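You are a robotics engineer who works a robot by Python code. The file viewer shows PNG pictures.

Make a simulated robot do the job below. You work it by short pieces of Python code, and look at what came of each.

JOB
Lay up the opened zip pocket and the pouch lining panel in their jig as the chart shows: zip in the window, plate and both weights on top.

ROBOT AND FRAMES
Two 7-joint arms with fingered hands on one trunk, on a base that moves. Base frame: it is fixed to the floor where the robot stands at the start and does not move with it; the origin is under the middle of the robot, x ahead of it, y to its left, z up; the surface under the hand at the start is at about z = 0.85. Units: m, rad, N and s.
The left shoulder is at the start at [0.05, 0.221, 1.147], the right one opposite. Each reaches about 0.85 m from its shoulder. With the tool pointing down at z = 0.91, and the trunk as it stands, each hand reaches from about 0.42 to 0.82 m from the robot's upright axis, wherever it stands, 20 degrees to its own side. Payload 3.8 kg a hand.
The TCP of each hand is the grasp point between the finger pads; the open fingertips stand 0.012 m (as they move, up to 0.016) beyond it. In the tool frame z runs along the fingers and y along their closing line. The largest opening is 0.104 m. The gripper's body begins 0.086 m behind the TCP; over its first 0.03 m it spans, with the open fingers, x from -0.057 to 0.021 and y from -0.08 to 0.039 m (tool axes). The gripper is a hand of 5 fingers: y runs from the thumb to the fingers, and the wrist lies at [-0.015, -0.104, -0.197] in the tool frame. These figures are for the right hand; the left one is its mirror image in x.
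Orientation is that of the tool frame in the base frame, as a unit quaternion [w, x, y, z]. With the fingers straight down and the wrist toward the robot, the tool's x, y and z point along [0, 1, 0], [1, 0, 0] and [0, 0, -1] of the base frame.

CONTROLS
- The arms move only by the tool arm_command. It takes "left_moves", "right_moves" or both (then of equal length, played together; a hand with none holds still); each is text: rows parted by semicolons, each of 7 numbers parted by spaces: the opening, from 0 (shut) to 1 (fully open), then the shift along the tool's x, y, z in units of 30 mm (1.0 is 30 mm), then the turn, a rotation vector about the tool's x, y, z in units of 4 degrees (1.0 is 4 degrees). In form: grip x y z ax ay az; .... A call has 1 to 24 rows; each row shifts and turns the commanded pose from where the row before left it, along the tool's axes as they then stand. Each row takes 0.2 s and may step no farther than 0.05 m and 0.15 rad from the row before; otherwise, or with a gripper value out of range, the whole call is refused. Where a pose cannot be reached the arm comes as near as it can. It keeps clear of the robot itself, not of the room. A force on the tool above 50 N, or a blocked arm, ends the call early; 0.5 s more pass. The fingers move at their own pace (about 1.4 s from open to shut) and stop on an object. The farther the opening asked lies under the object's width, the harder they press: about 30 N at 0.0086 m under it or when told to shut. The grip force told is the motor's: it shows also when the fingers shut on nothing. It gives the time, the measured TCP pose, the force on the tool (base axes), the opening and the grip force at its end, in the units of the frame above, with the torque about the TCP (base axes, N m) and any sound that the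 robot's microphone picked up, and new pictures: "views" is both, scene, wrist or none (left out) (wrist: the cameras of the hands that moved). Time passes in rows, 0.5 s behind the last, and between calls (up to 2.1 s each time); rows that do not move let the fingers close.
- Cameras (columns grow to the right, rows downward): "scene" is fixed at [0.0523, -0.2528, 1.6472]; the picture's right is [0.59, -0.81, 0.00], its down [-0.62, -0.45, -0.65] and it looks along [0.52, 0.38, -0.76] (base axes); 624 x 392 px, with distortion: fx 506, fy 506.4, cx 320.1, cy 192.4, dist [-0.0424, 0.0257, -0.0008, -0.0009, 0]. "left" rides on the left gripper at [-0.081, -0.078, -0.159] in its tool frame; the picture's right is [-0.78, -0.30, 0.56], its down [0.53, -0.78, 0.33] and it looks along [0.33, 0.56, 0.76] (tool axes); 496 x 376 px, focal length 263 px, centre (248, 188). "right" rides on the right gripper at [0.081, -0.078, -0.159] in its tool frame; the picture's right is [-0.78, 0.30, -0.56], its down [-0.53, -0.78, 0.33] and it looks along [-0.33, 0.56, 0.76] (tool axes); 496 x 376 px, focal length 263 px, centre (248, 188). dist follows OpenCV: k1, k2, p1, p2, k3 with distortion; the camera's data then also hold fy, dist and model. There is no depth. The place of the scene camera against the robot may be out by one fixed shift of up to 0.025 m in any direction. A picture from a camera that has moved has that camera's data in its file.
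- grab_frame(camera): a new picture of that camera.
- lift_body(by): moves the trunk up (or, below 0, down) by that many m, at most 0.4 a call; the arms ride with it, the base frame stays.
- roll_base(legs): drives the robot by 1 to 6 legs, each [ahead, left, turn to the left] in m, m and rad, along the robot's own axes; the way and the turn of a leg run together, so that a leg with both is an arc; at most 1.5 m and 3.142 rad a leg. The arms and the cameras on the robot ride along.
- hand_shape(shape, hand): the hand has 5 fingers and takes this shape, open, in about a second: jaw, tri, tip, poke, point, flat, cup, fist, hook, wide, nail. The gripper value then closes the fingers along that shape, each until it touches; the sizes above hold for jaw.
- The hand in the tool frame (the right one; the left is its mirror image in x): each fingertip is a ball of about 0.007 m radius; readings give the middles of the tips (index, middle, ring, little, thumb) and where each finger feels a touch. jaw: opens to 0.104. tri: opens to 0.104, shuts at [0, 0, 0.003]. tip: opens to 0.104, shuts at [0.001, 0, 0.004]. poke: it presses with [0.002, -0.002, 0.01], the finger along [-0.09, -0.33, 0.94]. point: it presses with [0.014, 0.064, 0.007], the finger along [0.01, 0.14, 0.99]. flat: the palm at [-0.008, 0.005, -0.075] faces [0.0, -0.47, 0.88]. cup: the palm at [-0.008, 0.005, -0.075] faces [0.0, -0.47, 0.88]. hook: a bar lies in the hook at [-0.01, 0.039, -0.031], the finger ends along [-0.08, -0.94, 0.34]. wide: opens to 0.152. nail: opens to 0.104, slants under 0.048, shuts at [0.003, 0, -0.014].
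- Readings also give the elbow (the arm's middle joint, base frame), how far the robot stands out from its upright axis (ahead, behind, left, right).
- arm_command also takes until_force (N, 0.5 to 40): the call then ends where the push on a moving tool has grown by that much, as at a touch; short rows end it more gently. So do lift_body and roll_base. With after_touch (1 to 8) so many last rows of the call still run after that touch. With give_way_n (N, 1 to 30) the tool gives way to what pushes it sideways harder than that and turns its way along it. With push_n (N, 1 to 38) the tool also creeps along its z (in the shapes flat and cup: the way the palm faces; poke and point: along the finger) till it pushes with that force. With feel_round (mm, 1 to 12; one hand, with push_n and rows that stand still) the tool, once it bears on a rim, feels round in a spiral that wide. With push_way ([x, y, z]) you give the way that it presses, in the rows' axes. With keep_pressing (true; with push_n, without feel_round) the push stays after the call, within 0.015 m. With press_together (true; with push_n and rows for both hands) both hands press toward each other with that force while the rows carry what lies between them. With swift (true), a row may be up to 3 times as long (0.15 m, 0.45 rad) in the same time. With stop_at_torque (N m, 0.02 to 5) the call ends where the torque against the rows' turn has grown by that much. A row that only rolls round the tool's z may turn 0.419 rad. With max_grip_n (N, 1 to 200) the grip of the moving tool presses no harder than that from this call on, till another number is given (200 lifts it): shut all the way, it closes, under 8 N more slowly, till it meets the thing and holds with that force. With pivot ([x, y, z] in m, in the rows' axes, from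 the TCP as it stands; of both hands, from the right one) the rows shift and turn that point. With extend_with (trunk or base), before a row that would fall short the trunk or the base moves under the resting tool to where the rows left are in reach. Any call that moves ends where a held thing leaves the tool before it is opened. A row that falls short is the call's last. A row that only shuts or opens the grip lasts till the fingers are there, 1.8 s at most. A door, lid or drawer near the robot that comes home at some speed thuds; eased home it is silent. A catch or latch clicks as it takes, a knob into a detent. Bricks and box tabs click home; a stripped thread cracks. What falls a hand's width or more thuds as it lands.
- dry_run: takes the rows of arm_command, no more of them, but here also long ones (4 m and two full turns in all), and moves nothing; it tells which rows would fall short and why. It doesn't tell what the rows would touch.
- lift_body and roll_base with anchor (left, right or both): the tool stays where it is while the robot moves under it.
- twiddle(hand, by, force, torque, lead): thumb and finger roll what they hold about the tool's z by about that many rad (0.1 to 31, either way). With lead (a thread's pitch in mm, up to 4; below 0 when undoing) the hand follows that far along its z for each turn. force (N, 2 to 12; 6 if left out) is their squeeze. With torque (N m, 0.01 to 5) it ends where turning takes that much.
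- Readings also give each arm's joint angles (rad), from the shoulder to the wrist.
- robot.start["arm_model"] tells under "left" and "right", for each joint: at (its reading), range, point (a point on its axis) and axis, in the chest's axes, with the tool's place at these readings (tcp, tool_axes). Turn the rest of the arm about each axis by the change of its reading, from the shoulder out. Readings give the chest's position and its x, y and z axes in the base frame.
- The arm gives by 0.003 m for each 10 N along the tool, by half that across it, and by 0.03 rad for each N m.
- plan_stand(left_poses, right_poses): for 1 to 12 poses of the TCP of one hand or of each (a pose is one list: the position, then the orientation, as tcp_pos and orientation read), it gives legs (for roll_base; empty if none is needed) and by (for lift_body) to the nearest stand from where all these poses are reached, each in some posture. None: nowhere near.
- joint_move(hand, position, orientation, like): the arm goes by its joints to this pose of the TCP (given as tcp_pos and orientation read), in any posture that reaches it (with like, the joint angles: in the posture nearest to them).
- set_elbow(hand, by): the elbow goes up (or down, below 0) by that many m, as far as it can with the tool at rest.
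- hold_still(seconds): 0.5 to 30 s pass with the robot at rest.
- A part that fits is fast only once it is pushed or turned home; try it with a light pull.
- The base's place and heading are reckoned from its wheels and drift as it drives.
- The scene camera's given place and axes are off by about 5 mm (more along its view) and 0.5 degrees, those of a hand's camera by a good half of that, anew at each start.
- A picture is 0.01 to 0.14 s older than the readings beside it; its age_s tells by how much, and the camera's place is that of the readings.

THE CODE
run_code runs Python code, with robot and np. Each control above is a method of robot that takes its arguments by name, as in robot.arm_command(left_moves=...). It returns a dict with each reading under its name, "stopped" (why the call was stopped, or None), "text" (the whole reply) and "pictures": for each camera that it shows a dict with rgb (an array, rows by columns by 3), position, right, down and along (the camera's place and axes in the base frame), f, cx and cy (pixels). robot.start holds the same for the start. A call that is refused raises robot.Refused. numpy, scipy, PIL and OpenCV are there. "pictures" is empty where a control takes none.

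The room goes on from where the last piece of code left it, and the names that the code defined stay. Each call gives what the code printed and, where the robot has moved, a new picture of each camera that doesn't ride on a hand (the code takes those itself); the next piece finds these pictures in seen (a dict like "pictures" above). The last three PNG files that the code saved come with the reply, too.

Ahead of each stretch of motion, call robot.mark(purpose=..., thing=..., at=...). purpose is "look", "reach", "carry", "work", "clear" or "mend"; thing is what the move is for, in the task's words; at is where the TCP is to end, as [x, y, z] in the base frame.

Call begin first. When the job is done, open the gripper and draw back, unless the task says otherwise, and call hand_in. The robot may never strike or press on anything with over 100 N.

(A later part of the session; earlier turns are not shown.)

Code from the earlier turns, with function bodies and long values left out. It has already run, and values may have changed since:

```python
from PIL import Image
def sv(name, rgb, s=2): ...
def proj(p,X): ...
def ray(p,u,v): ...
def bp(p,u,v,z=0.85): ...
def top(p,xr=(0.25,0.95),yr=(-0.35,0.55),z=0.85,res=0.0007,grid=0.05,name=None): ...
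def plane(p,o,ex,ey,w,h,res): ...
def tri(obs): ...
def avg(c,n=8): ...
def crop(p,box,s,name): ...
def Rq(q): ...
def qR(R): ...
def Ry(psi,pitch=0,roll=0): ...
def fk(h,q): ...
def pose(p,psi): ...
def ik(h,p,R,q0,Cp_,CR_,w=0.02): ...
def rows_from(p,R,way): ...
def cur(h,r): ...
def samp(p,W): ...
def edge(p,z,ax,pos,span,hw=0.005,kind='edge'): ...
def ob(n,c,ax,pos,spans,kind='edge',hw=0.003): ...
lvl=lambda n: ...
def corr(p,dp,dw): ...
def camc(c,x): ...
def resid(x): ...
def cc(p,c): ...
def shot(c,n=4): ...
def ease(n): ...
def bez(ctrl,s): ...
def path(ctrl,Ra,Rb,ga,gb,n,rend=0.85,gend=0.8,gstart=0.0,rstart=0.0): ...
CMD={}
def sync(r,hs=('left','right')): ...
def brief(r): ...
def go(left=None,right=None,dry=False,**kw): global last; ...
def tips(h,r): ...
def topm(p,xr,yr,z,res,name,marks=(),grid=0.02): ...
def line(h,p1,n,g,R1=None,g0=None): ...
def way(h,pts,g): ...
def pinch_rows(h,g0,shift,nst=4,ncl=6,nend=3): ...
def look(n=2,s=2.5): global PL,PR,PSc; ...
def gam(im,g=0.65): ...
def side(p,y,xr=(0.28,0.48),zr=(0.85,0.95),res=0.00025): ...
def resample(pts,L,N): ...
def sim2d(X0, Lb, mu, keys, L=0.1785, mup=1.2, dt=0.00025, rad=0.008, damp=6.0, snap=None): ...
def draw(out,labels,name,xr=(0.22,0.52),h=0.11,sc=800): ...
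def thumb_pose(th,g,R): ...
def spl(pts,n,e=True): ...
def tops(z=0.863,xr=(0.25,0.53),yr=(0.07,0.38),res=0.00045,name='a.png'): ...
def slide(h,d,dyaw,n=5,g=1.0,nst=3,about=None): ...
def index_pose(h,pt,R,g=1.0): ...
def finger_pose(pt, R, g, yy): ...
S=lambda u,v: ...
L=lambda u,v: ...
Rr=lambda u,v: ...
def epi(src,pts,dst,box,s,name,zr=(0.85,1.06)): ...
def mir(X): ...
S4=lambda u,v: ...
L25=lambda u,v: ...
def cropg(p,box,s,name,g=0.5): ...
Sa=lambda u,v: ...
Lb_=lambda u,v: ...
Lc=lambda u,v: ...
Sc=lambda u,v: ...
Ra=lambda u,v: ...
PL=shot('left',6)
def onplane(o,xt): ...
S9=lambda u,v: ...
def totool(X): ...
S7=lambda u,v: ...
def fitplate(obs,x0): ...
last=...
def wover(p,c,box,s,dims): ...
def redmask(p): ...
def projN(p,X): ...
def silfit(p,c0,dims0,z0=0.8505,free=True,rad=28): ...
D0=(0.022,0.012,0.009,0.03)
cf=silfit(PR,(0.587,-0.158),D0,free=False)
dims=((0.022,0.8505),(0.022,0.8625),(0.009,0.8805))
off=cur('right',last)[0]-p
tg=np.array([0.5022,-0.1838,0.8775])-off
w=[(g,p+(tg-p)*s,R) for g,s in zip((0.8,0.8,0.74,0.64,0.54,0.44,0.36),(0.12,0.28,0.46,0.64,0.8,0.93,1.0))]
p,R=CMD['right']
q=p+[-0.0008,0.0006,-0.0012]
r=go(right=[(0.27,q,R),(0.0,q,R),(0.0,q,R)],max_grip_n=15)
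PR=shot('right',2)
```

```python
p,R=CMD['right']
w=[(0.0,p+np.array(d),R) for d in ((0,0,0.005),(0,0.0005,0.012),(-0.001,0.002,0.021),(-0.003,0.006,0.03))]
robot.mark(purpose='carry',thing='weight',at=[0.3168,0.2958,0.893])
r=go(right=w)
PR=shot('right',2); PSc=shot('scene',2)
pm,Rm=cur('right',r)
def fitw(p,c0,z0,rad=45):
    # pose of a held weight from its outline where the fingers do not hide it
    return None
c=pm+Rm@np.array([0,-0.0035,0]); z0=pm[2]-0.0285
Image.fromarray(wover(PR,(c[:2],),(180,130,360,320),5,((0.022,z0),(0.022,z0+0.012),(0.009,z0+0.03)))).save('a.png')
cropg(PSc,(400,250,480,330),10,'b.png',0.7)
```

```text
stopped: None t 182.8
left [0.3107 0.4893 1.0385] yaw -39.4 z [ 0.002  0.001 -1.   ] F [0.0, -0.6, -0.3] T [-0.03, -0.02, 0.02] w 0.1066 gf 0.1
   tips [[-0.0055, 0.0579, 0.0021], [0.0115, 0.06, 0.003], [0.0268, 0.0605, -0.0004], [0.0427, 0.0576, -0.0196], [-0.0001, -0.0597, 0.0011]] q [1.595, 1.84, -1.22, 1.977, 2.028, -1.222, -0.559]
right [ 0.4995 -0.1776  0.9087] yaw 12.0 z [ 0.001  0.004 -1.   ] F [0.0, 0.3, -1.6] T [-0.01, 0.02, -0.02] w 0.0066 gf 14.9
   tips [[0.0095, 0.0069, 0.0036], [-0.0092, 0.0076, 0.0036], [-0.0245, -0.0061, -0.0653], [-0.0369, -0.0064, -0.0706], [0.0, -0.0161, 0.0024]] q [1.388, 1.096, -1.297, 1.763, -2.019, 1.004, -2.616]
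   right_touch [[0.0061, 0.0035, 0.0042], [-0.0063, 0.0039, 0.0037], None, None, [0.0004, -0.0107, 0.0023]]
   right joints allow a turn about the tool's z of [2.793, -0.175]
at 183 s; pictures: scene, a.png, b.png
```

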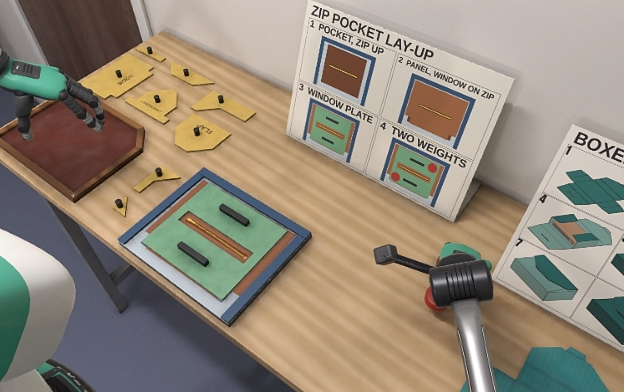

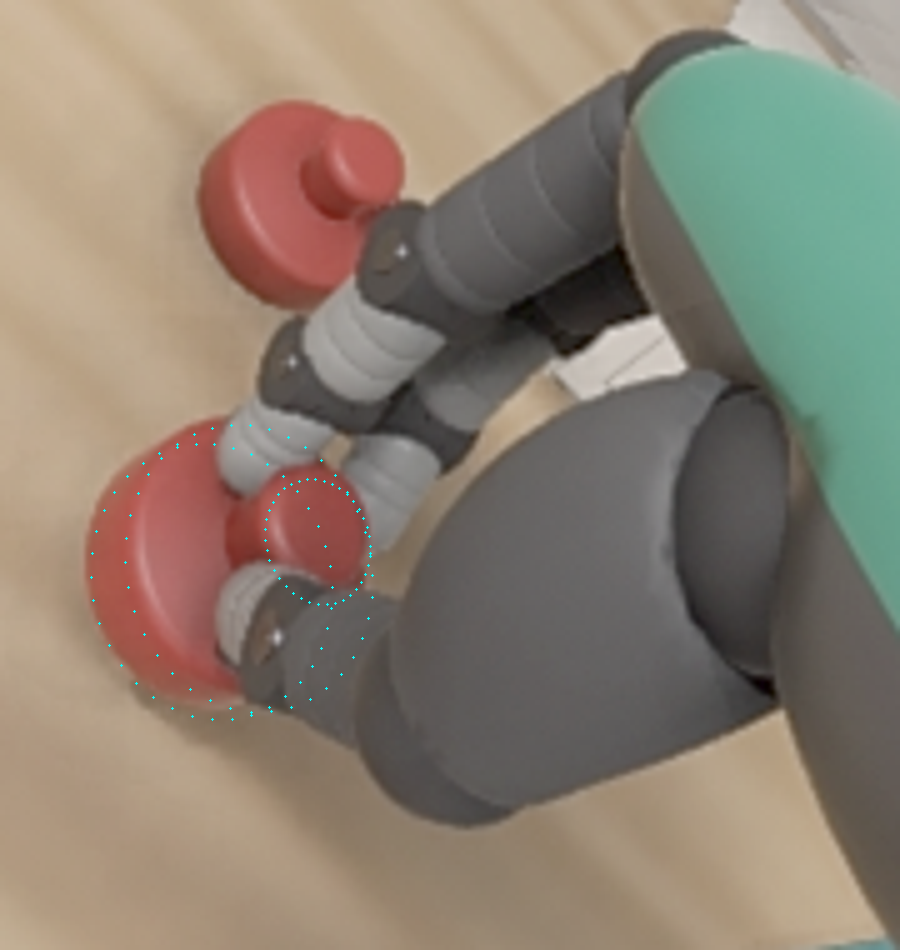

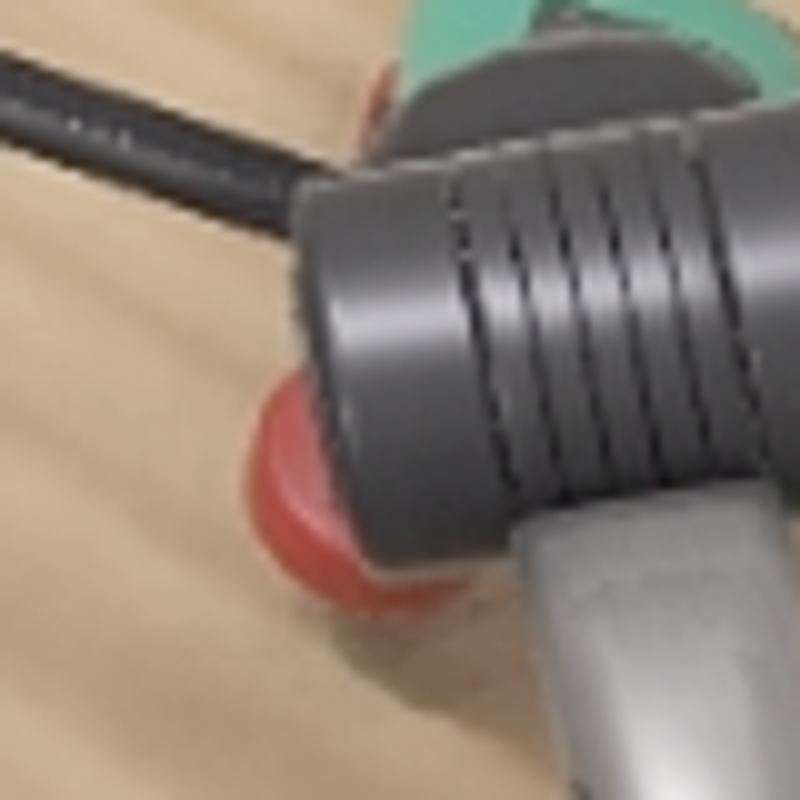

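```python
p,R=CMD['right']; off=cur('right',last)[0]-p
Rt=Ry(45); dW=np.array([0.0005,-0.002,0.026])
tg=np.array([0.3172,0.2935,0.866+0.012])-Rt@dW-off
w=path([p,p+[-0.02,0.08,0.05],tg+[0.025,-0.06,0.07],tg],R,Rt,0,0,18,rend=0.9)
print(np.round([a[1] for a in w],3))
if go(right=w,dry=True):
    robot.mark(purpose='carry',thing='weight',at=[float(tg[0]),float(tg[1]),0.892])
    r=go(right=w)
    look(3)
```

```text
[[ 0.496 -0.168  0.913]
 [ 0.491 -0.152  0.92 ]
 [ 0.484 -0.131  0.926]
 [ 0.475 -0.107  0.933]
 [ 0.465 -0.078  0.938]
 [ 0.453 -0.046  0.943]
 [ 0.44  -0.012  0.946]
 [ 0.426  0.024  0.949]
 [ 0.412  0.061  0.95 ]
 [ 0.398  0.097  0.95 ]
 [ 0.383  0.133  0.949]
 [ 0.37   0.167  0.946]
 [ 0.357  0.199  0.941]
 [ 0.346  0.227  0.936]
 [ 0.336  0.251  0.928]
 [ 0.328  0.271  0.92 ]
 [ 0.322  0.285  0.911]
 [ 0.318  0.294  0.903]]
every row is in reach
stopped: None t 187.1
left [0.3107 0.4894 1.0384] yaw -39.4 z [ 0.002  0.001 -1.   ] F [-0.2, 0.5, -0.7] T [0.01, -0.01, 0.0] w 0.1066 gf 0.2
   tips [[-0.0055, 0.0579, 0.0021], [0.0115, 0.06, 0.003], [0.0268, 0.0605, -0.0004], [0.0427, 0.0576, -0.0196], [-0.0001, -0.0597, 0.0011]] q [1.595, 1.84, -1.22, 1.977, 2.028, -1.222, -0.559]
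right [0.3186 0.2963 0.9043] yaw 44.7 z [-0.003  0.003 -1.   ] F [0.3, -0.5, -2.9] T [0.01, -0.01, -0.03] w 0.0066 gf 15.4
   tips [[0.008, 0.0066, 0.0036], [-0.0092, 0.0076, 0.0036], [-0.0254, -0.0036, -0.0658], [-0.0369, -0.0064, -0.0706], [0.0009, -0.0156, 0.0032]] q [1.482, 0.019, -1.517, 1.686, -2.299, 1.236, -2.199]
   right_touch [[0.0061, 0.0036, 0.0036], [-0.0058, 0.0041, 0.0043], None, None, [-0.0012, -0.011, 0.0022]]
   right joints allow a turn about the tool's z of [1.222, -0.524]
at 187 s; pictures: scene, a.png, b.png, c.png
```

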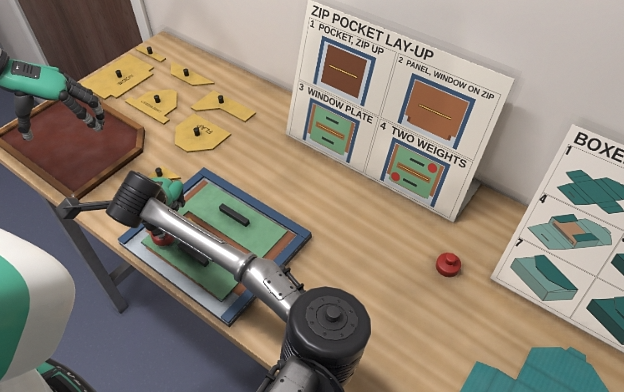

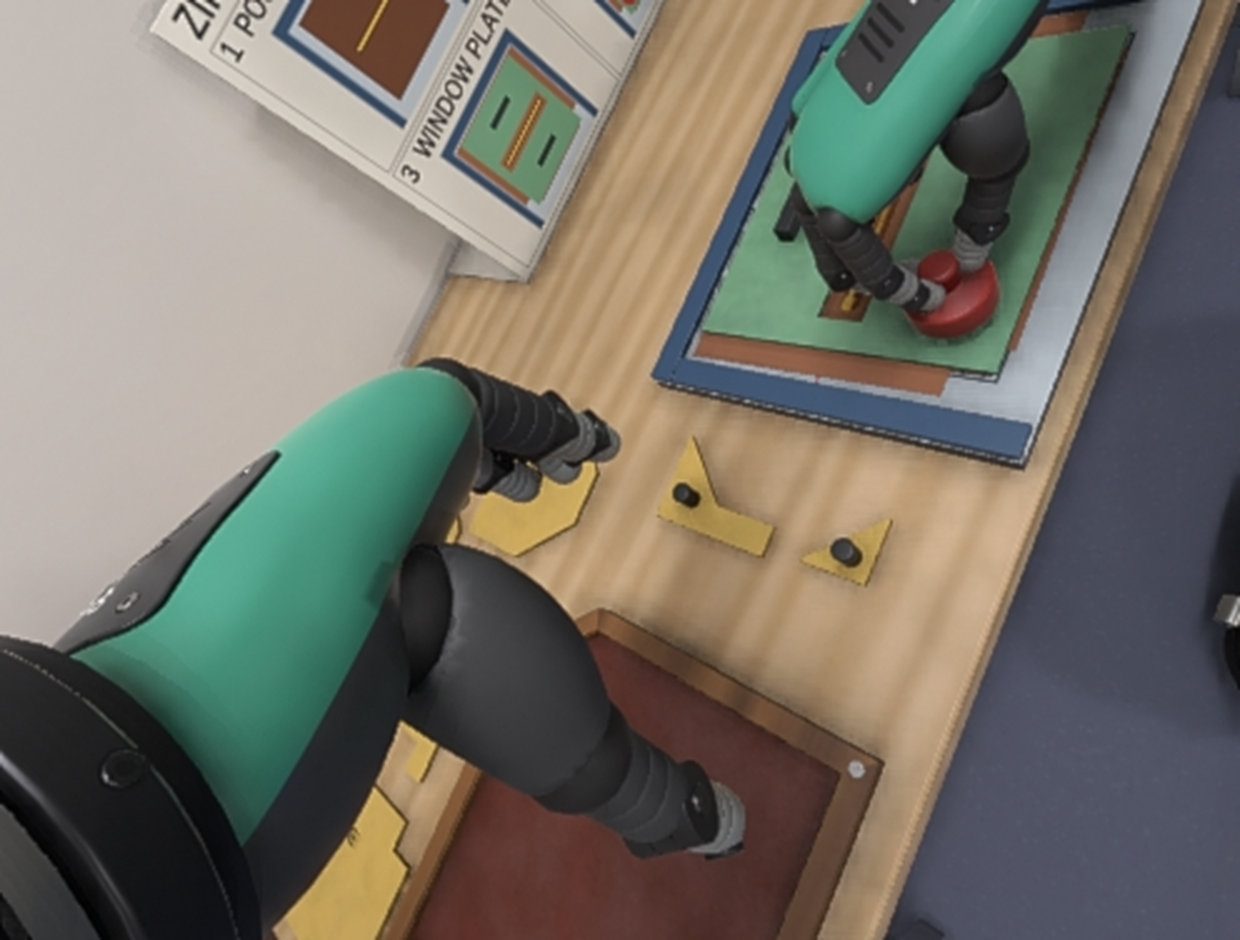

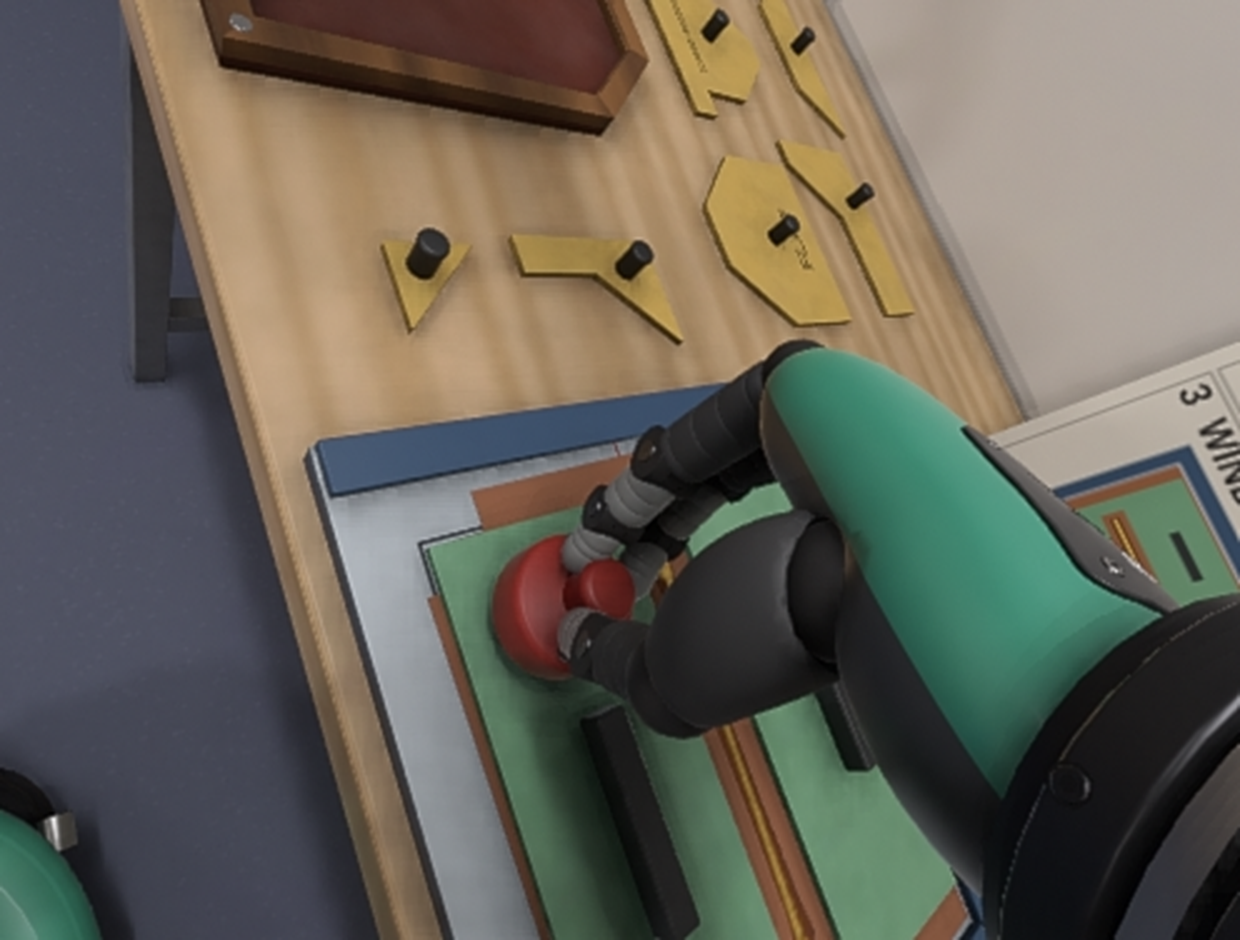

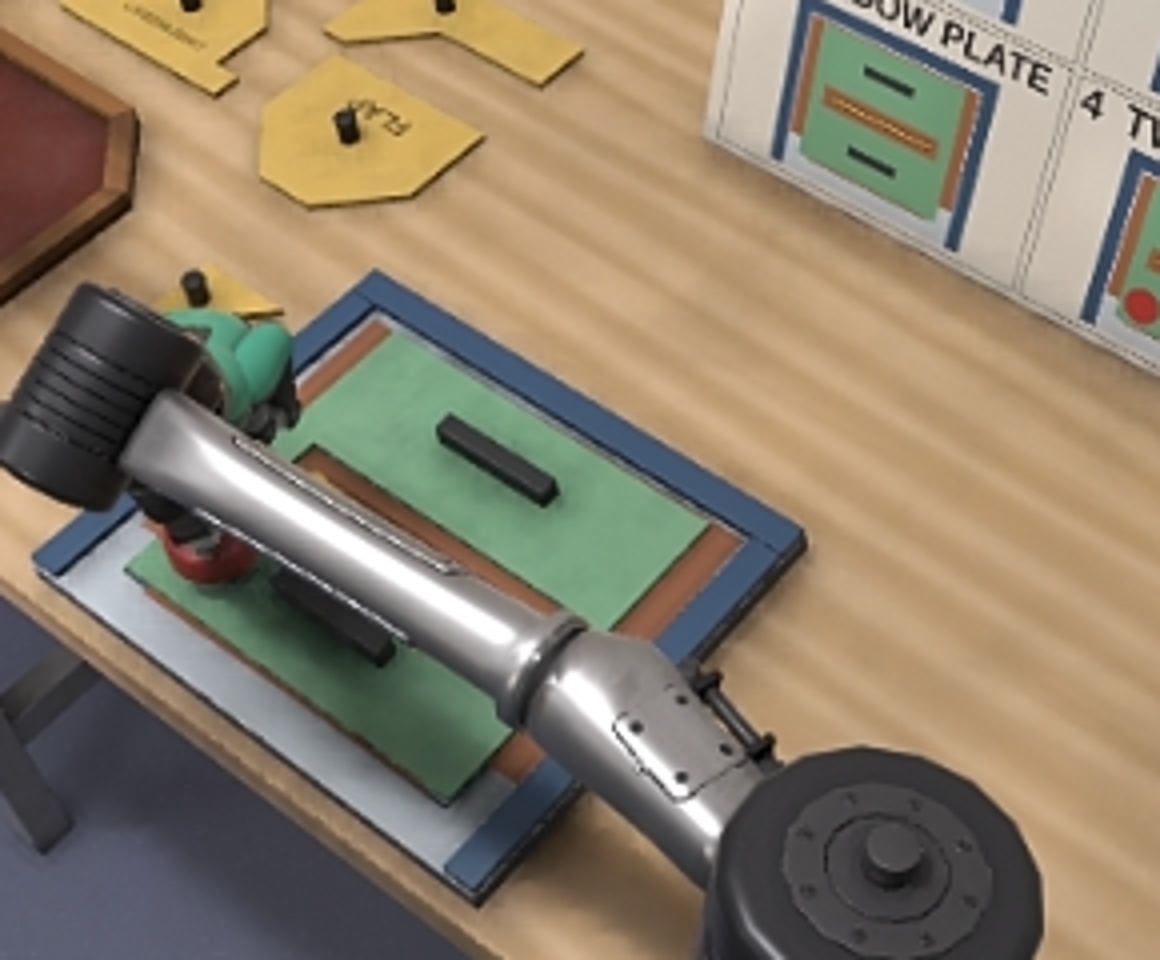

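```python
pm,Rm=cur('right',last); c=pm+Rm@dW; print(c.round(4))
print('plate corner R',bp(PR,428/2.5-.5,548/2.5-.5,0.8655).round(4),'L',bp(PL,1000/2.5-.5,372/2.5-.5,0.8655).round(4),'S',bp(*S4(124,570),0.8655).round(4))
dm=((0.022,c[2]),(0.022,c[2]+0.012),(0.009,c[2]+0.03))
Image.fromarray(wover(PR,(c[:2],),(160,190,290,300),8,dm)).save('a.png')
Image.fromarray(wover(PL,(c[:2],),(340,80,420,160),11,dm)).save('b.png')
Image.fromarray(wover(PSc,(c[:2],),(135,215,190,260),16,dm)).save('c.png')
```

```text
[0.3168 0.2953 0.8783]
plate corner R [0.2842 0.3258 0.8655] L [0.2865 0.3244 0.8655] S [0.286  0.3238 0.8655]
at 187 s; pictures: a.png, b.png, c.png
```

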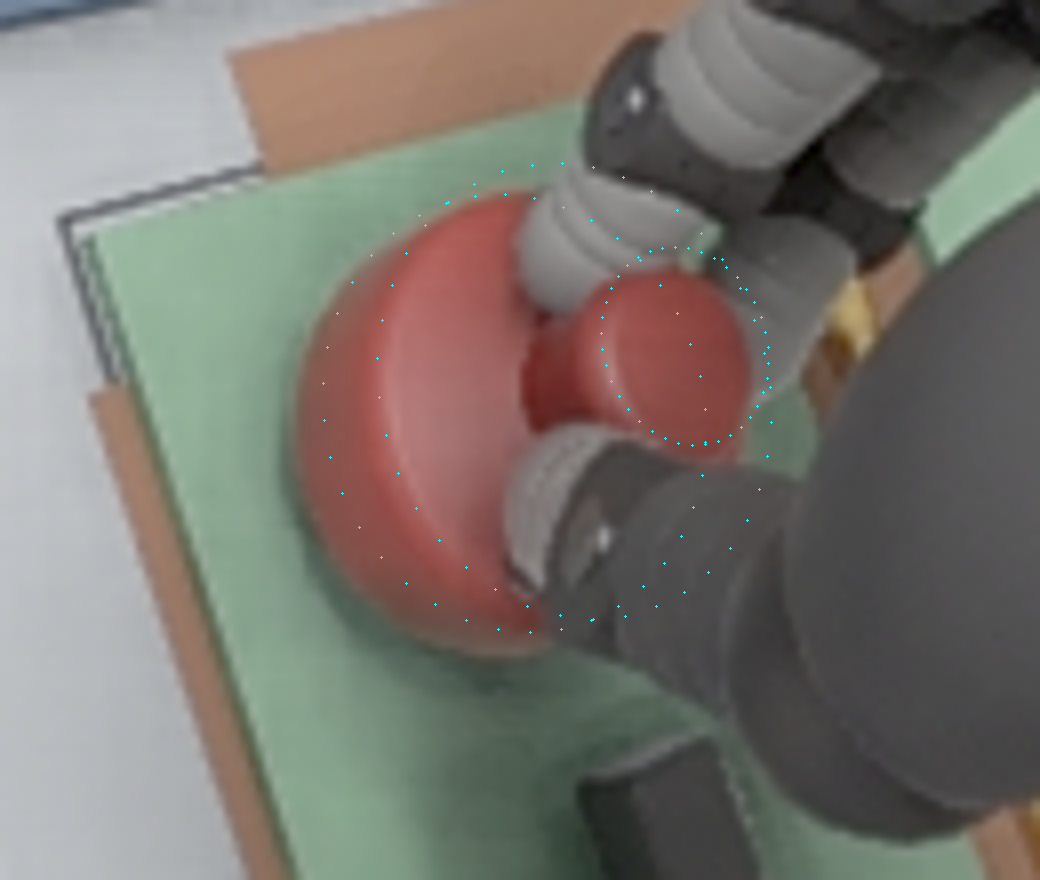

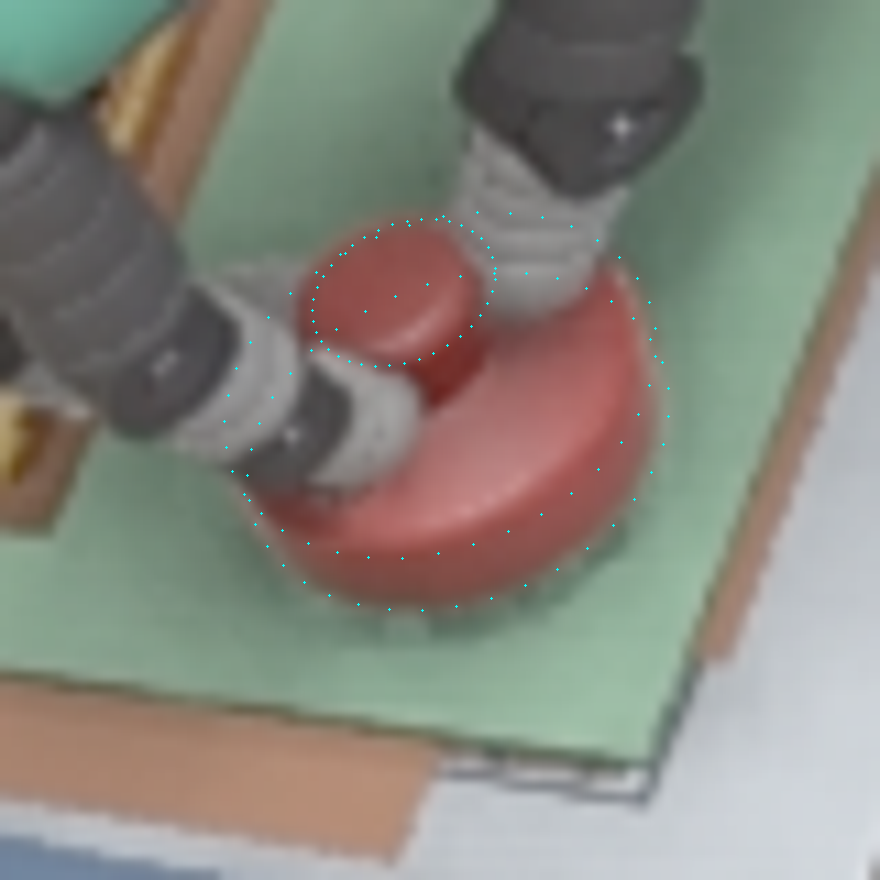

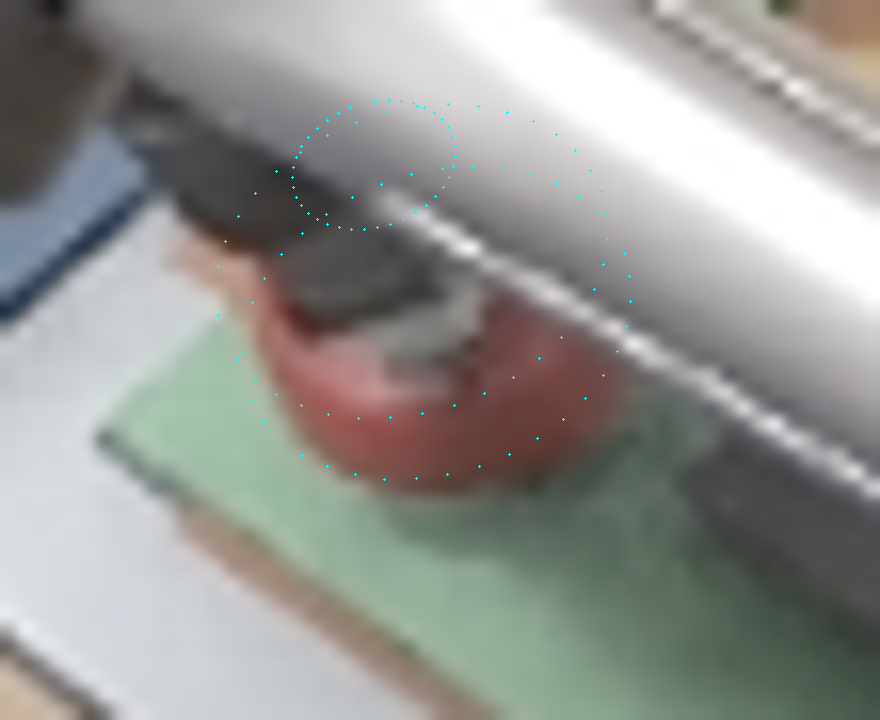

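```python
p,R=CMD['right']
w=[(0.0,p+np.array(d),R) for d in ((-0.0003,0.0005,-0.004),(-0.0005,0.001,-0.008),(-0.0005,0.001,-0.011),(-0.0005,0.001,-0.014),(-0.0005,0.001,-0.0165),(-0.0005,0.001,-0.019))]
r=go(right=w,until_force=3.5)
look(2)
cropg(PR,(160,190,290,300),8,'b.png',0.6); cropg(PL,(340,80,420,160),11,'a.png',0.6)
```

```text
stopped: stopped in row 3 (right hand): the force on the tool changed by as much as was asked; the commanded pose now lies on the row's line, as far along as the tool got t 188.2
left [0.3104 0.4894 1.0384] yaw -39.4 z [ 0.002  0.001 -1.   ] F [-0.6, -0.1, 0.1] T [-0.01, -0.01, 0.04] w 0.1066 gf 0.1
   tips [[-0.0055, 0.0579, 0.0021], [0.0115, 0.06, 0.003], [0.0268, 0.0605, -0.0004], [0.0427, 0.0576, -0.0196], [-0.0001, -0.0597, 0.0011]] q [1.595, 1.84, -1.22, 1.977, 2.028, -1.222, -0.559]
right [0.3185 0.2946 0.8985] yaw 44.7 z [-0.003  0.003 -1.   ] F [-0.1, -1.0, 0.2] T [0.0, -0.07, -0.02] w 0.0052 gf 14.9
   tips [[0.0121, 0.0043, 0.0025], [-0.0089, 0.0089, 0.0035], [-0.0254, -0.0036, -0.0658], [-0.0369, -0.0064, -0.0706], [-0.0007, -0.0165, 0.0038]] q [1.475, 0.021, -1.527, 1.682, -2.309, 1.223, -2.194]
   right_touch [[0.0081, 0.0025, 0.0025], [-0.0055, 0.0043, 0.007], None, None, [-0.0003, -0.011, 0.0021]]
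   right joints allow a turn about the tool's z of [1.222, -0.524]
   stopped in row 3 (right hand) the force on the tool changed by as much as was asked; the commanded pose now lies on the row's line, as far along as the tool got
at 188 s; pictures: scene, c.png, b.png, a.png
```

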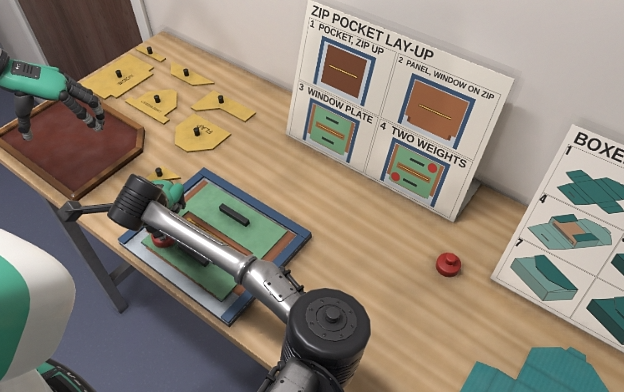

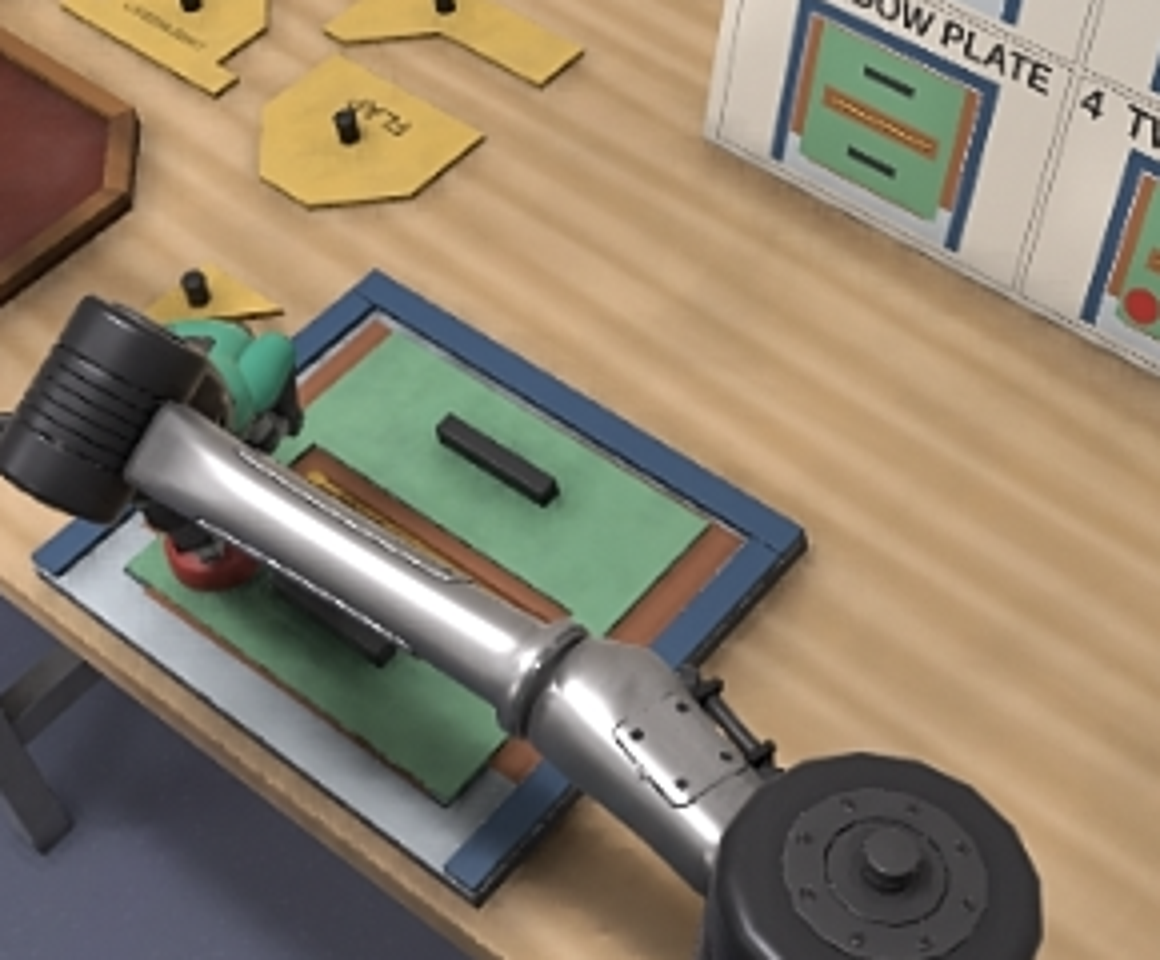

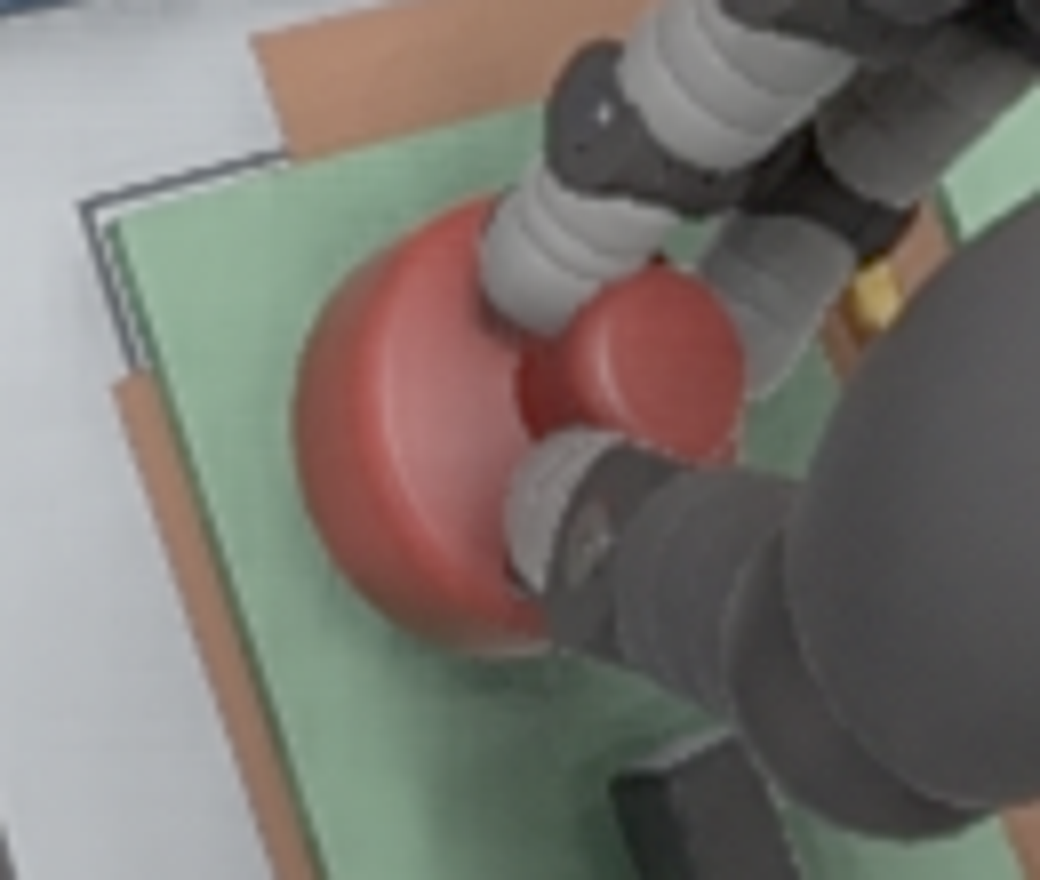

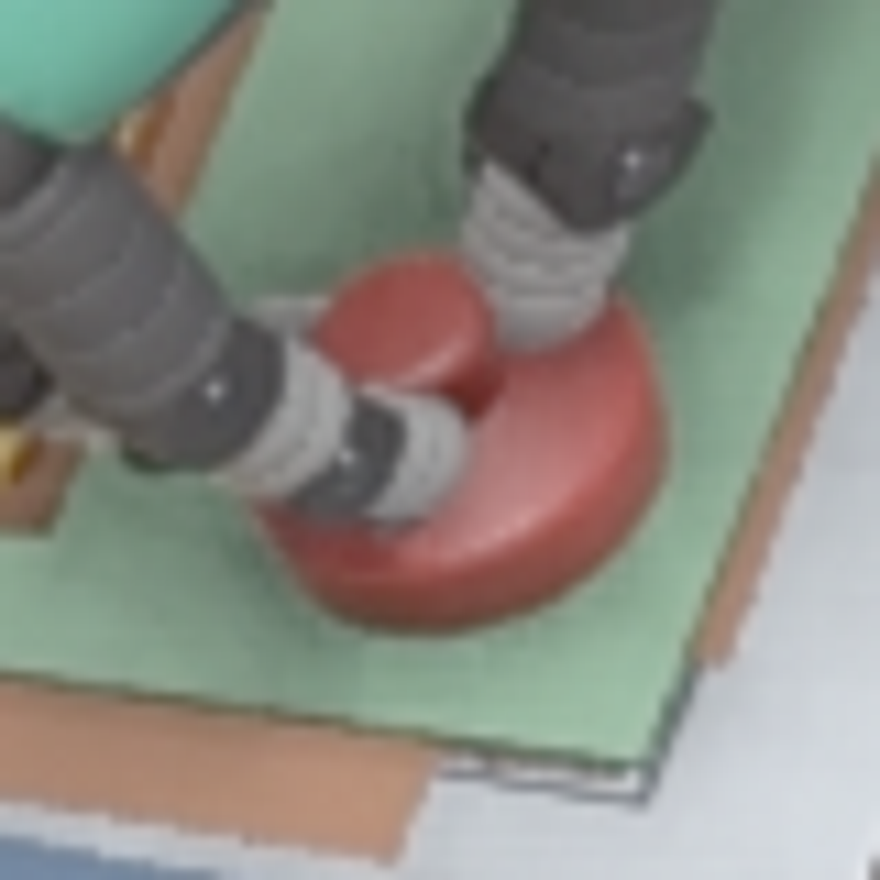

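```python
p,R=CMD['right']
w=[(g,p+np.array([0,0,dz]),R) for g,dz in ((0.085,-0.001),(0.12,-0.0025),(0.16,-0.004),(0.21,-0.0045),(0.32,-0.004),(0.45,-0.001),(0.45,0.008),(0.45,0.022))]
w.append((0.45,p+[0.002,-0.005,0.036],R))
robot.mark(purpose='clear',thing='weight',at=[float(v) for v in w[-1][1]])
r=go(right=w)
look(2)
cropg(PR,(130,170,290,300),7,'b.png',0.6); cropg(PL,(340,80,420,160),11,'a.png',0.6)
print(silfit(PL,(0.317,0.295),D0,z0=0.8655,free=False,rad=24).round(4))
```

```text
stopped: None t 190.9
left [0.3105 0.4892 1.0385] yaw -39.4 z [ 0.002  0.001 -1.   ] F [0.1, -0.2, 0.5] T [-0.02, 0.0, 0.02] w 0.1066 gf 0.1
   tips [[-0.0055, 0.0579, 0.0021], [0.0115, 0.06, 0.003], [0.0268, 0.0605, -0.0004], [0.0427, 0.0576, -0.0196], [-0.0001, -0.0597, 0.0011]] q [1.595, 1.84, -1.22, 1.977, 2.028, -1.222, -0.559]
right [0.3225 0.2902 0.9327] yaw 44.7 z [-0.003  0.003 -1.   ] F [-0.4, 0.3, -0.9] T [-0.04, 0.02, 0.01] w 0.0467 gf 0.0
   tips [[0.0091, 0.0304, 0.004], [-0.0095, 0.0306, 0.004], [-0.0251, -0.0061, -0.0541], [-0.0361, -0.0084, -0.0617], [0.0007, -0.0306, 0.0024]] q [1.531, 0.033, -1.475, 1.705, -2.239, 1.269, -2.215]
   right joints allow a turn about the tool's z of [1.222, -0.524]
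[0.3192 0.2919]
at 191 s; pictures: scene, c.png, b.png, a.png
```

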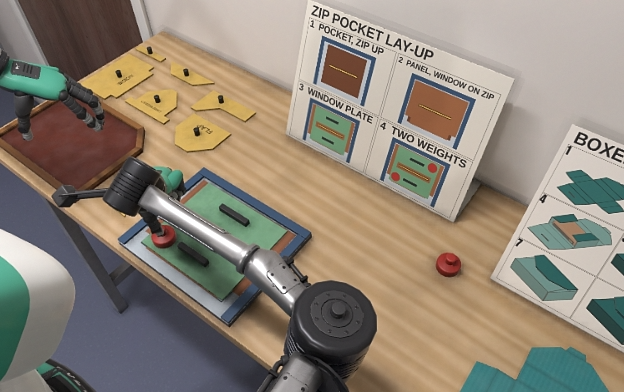

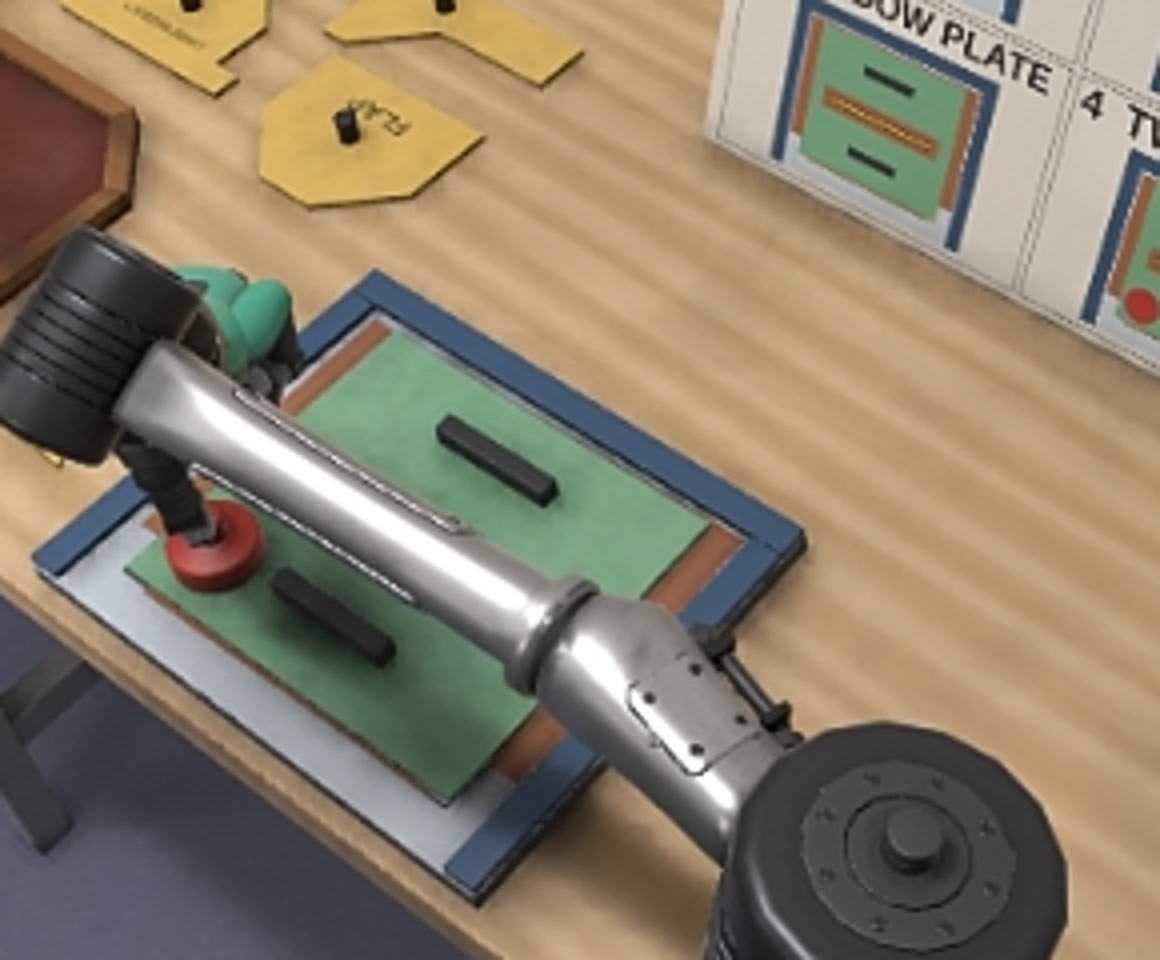

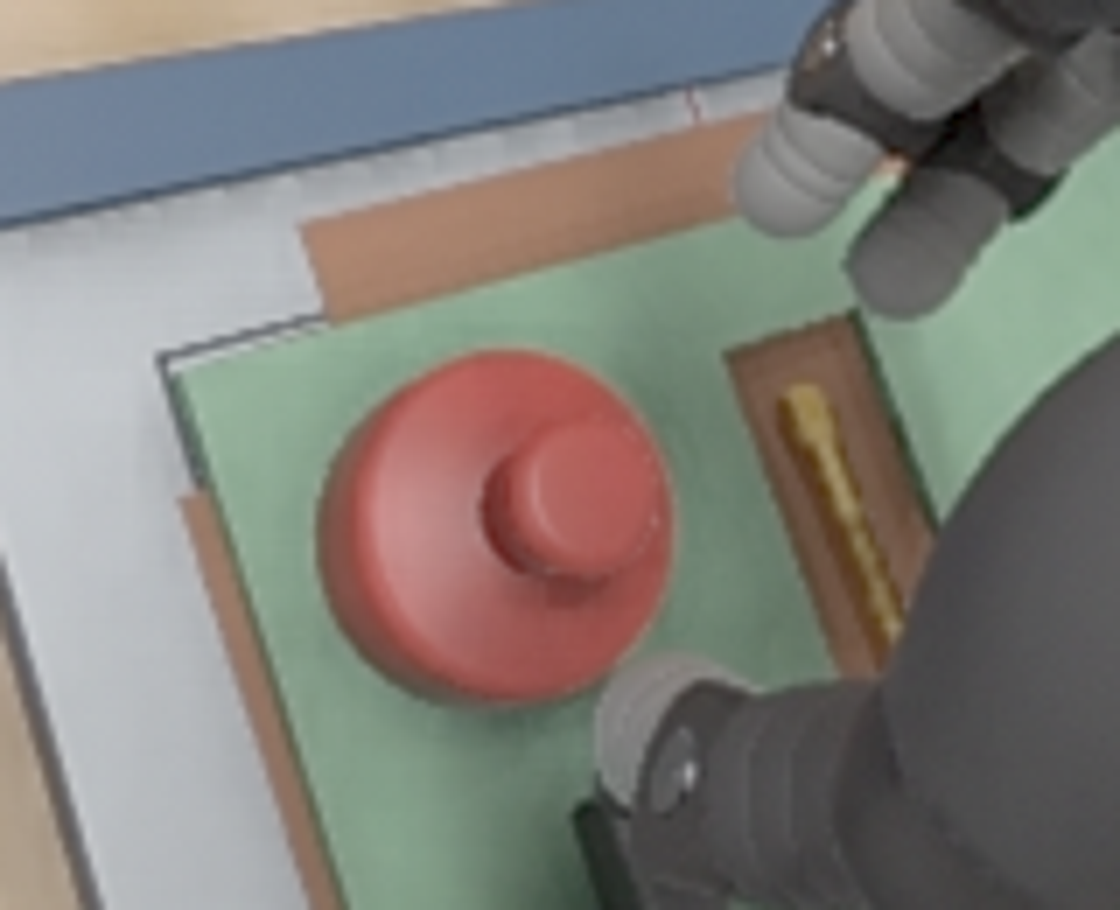

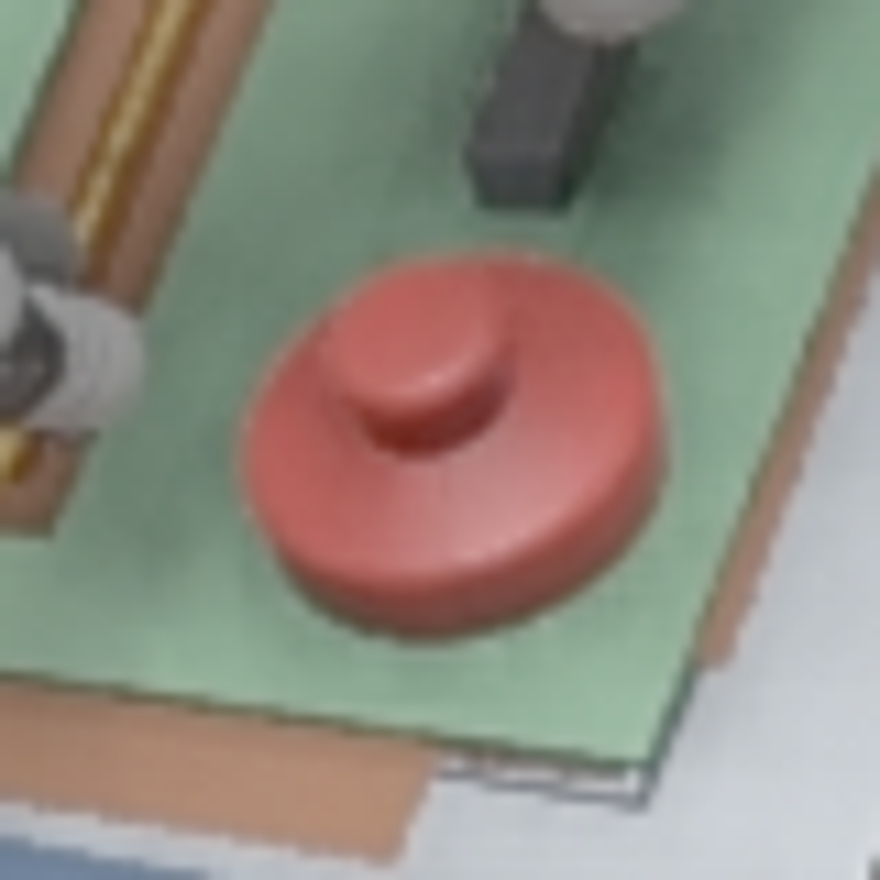

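```python
p,R=CMD['right']; Rg=Ry(18)
tg=np.array([cf[0]+0.001,cf[1]+0.0005,0.877])
h=tg+[0,0,0.018]
w=path([p,p+[0.03,-0.07,0.035],h+[-0.02,0.04,0.09],h],R,Rg,0.45,0.45,18)
w+=[(0.45,tg+[0,0,dz],Rg) for dz in (0.009,0.003,0.0)]
print(np.round([a[1] for a in w],3))
if go(right=w,dry=True):
    robot.mark(purpose='reach',thing='weight',at=[float(v) for v in tg])
    r=go(right=w)
    PR=shot('right',2)
    c2=silfit(PR,cf,D0,free=False,rad=45); print(c2.round(4))
    Image.fromarray(wover(PR,(c2,),(170,150,350,320),5,dims)).save('a.png')
```

```text
[[ 0.326  0.278  0.939]
 [ 0.334  0.263  0.944]
 [ 0.345  0.242  0.949]
 [ 0.359  0.218  0.953]
 [ 0.375  0.191  0.956]
 [ 0.393  0.16   0.959]
 [ 0.413  0.128  0.961]
 [ 0.434  0.093  0.962]
 [ 0.456  0.059  0.962]
 [ 0.477  0.024  0.96 ]
 [ 0.499 -0.01   0.957]
 [ 0.519 -0.043  0.953]
 [ 0.537 -0.072  0.946]
 [ 0.553 -0.099  0.938]
 [ 0.567 -0.122  0.929]
 [ 0.578 -0.139  0.918]
 [ 0.585 -0.151  0.906]
 [ 0.588 -0.158  0.895]
 [ 0.588 -0.158  0.886]
 [ 0.588 -0.158  0.88 ]
 [ 0.588 -0.158  0.877]]
every row is in reach
stopped: None t 195.6
left [0.3105 0.4893 1.0385] yaw -39.4 z [ 0.002  0.001 -1.   ] F [0.5, 0.4, -0.8] T [0.0, 0.0, 0.02] w 0.1066 gf 0.1
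   tips [[-0.0055, 0.0579, 0.0021], [0.0115, 0.06, 0.003], [0.0268, 0.0605, -0.0004], [0.0427, 0.0576, -0.0196], [-0.0001, -0.0597, 0.0011]] q [1.597, 1.84, -1.218, 1.977, 2.028, -1.223, -0.559]
right [ 0.5914 -0.1582  0.8769] yaw 18.4 z [ 0.002 -0.004 -1.   ] F [0.1, -0.3, 0.3] T [0.0, 0.0, 0.01] w 0.0467 gf 0.0
   tips [[0.0091, 0.0304, 0.004], [-0.0095, 0.0306, 0.004], [-0.0251, -0.0061, -0.0541], [-0.0361, -0.0084, -0.0617], [0.0007, -0.0306, 0.0024]] q [1.41, 0.77, -1.311, 1.262, -1.902, 0.911, -2.958]
   right joints allow a turn about the tool's z of [1.92, 0.0]
[ 0.5854 -0.1565]
at 196 s; pictures: scene, a.png
```

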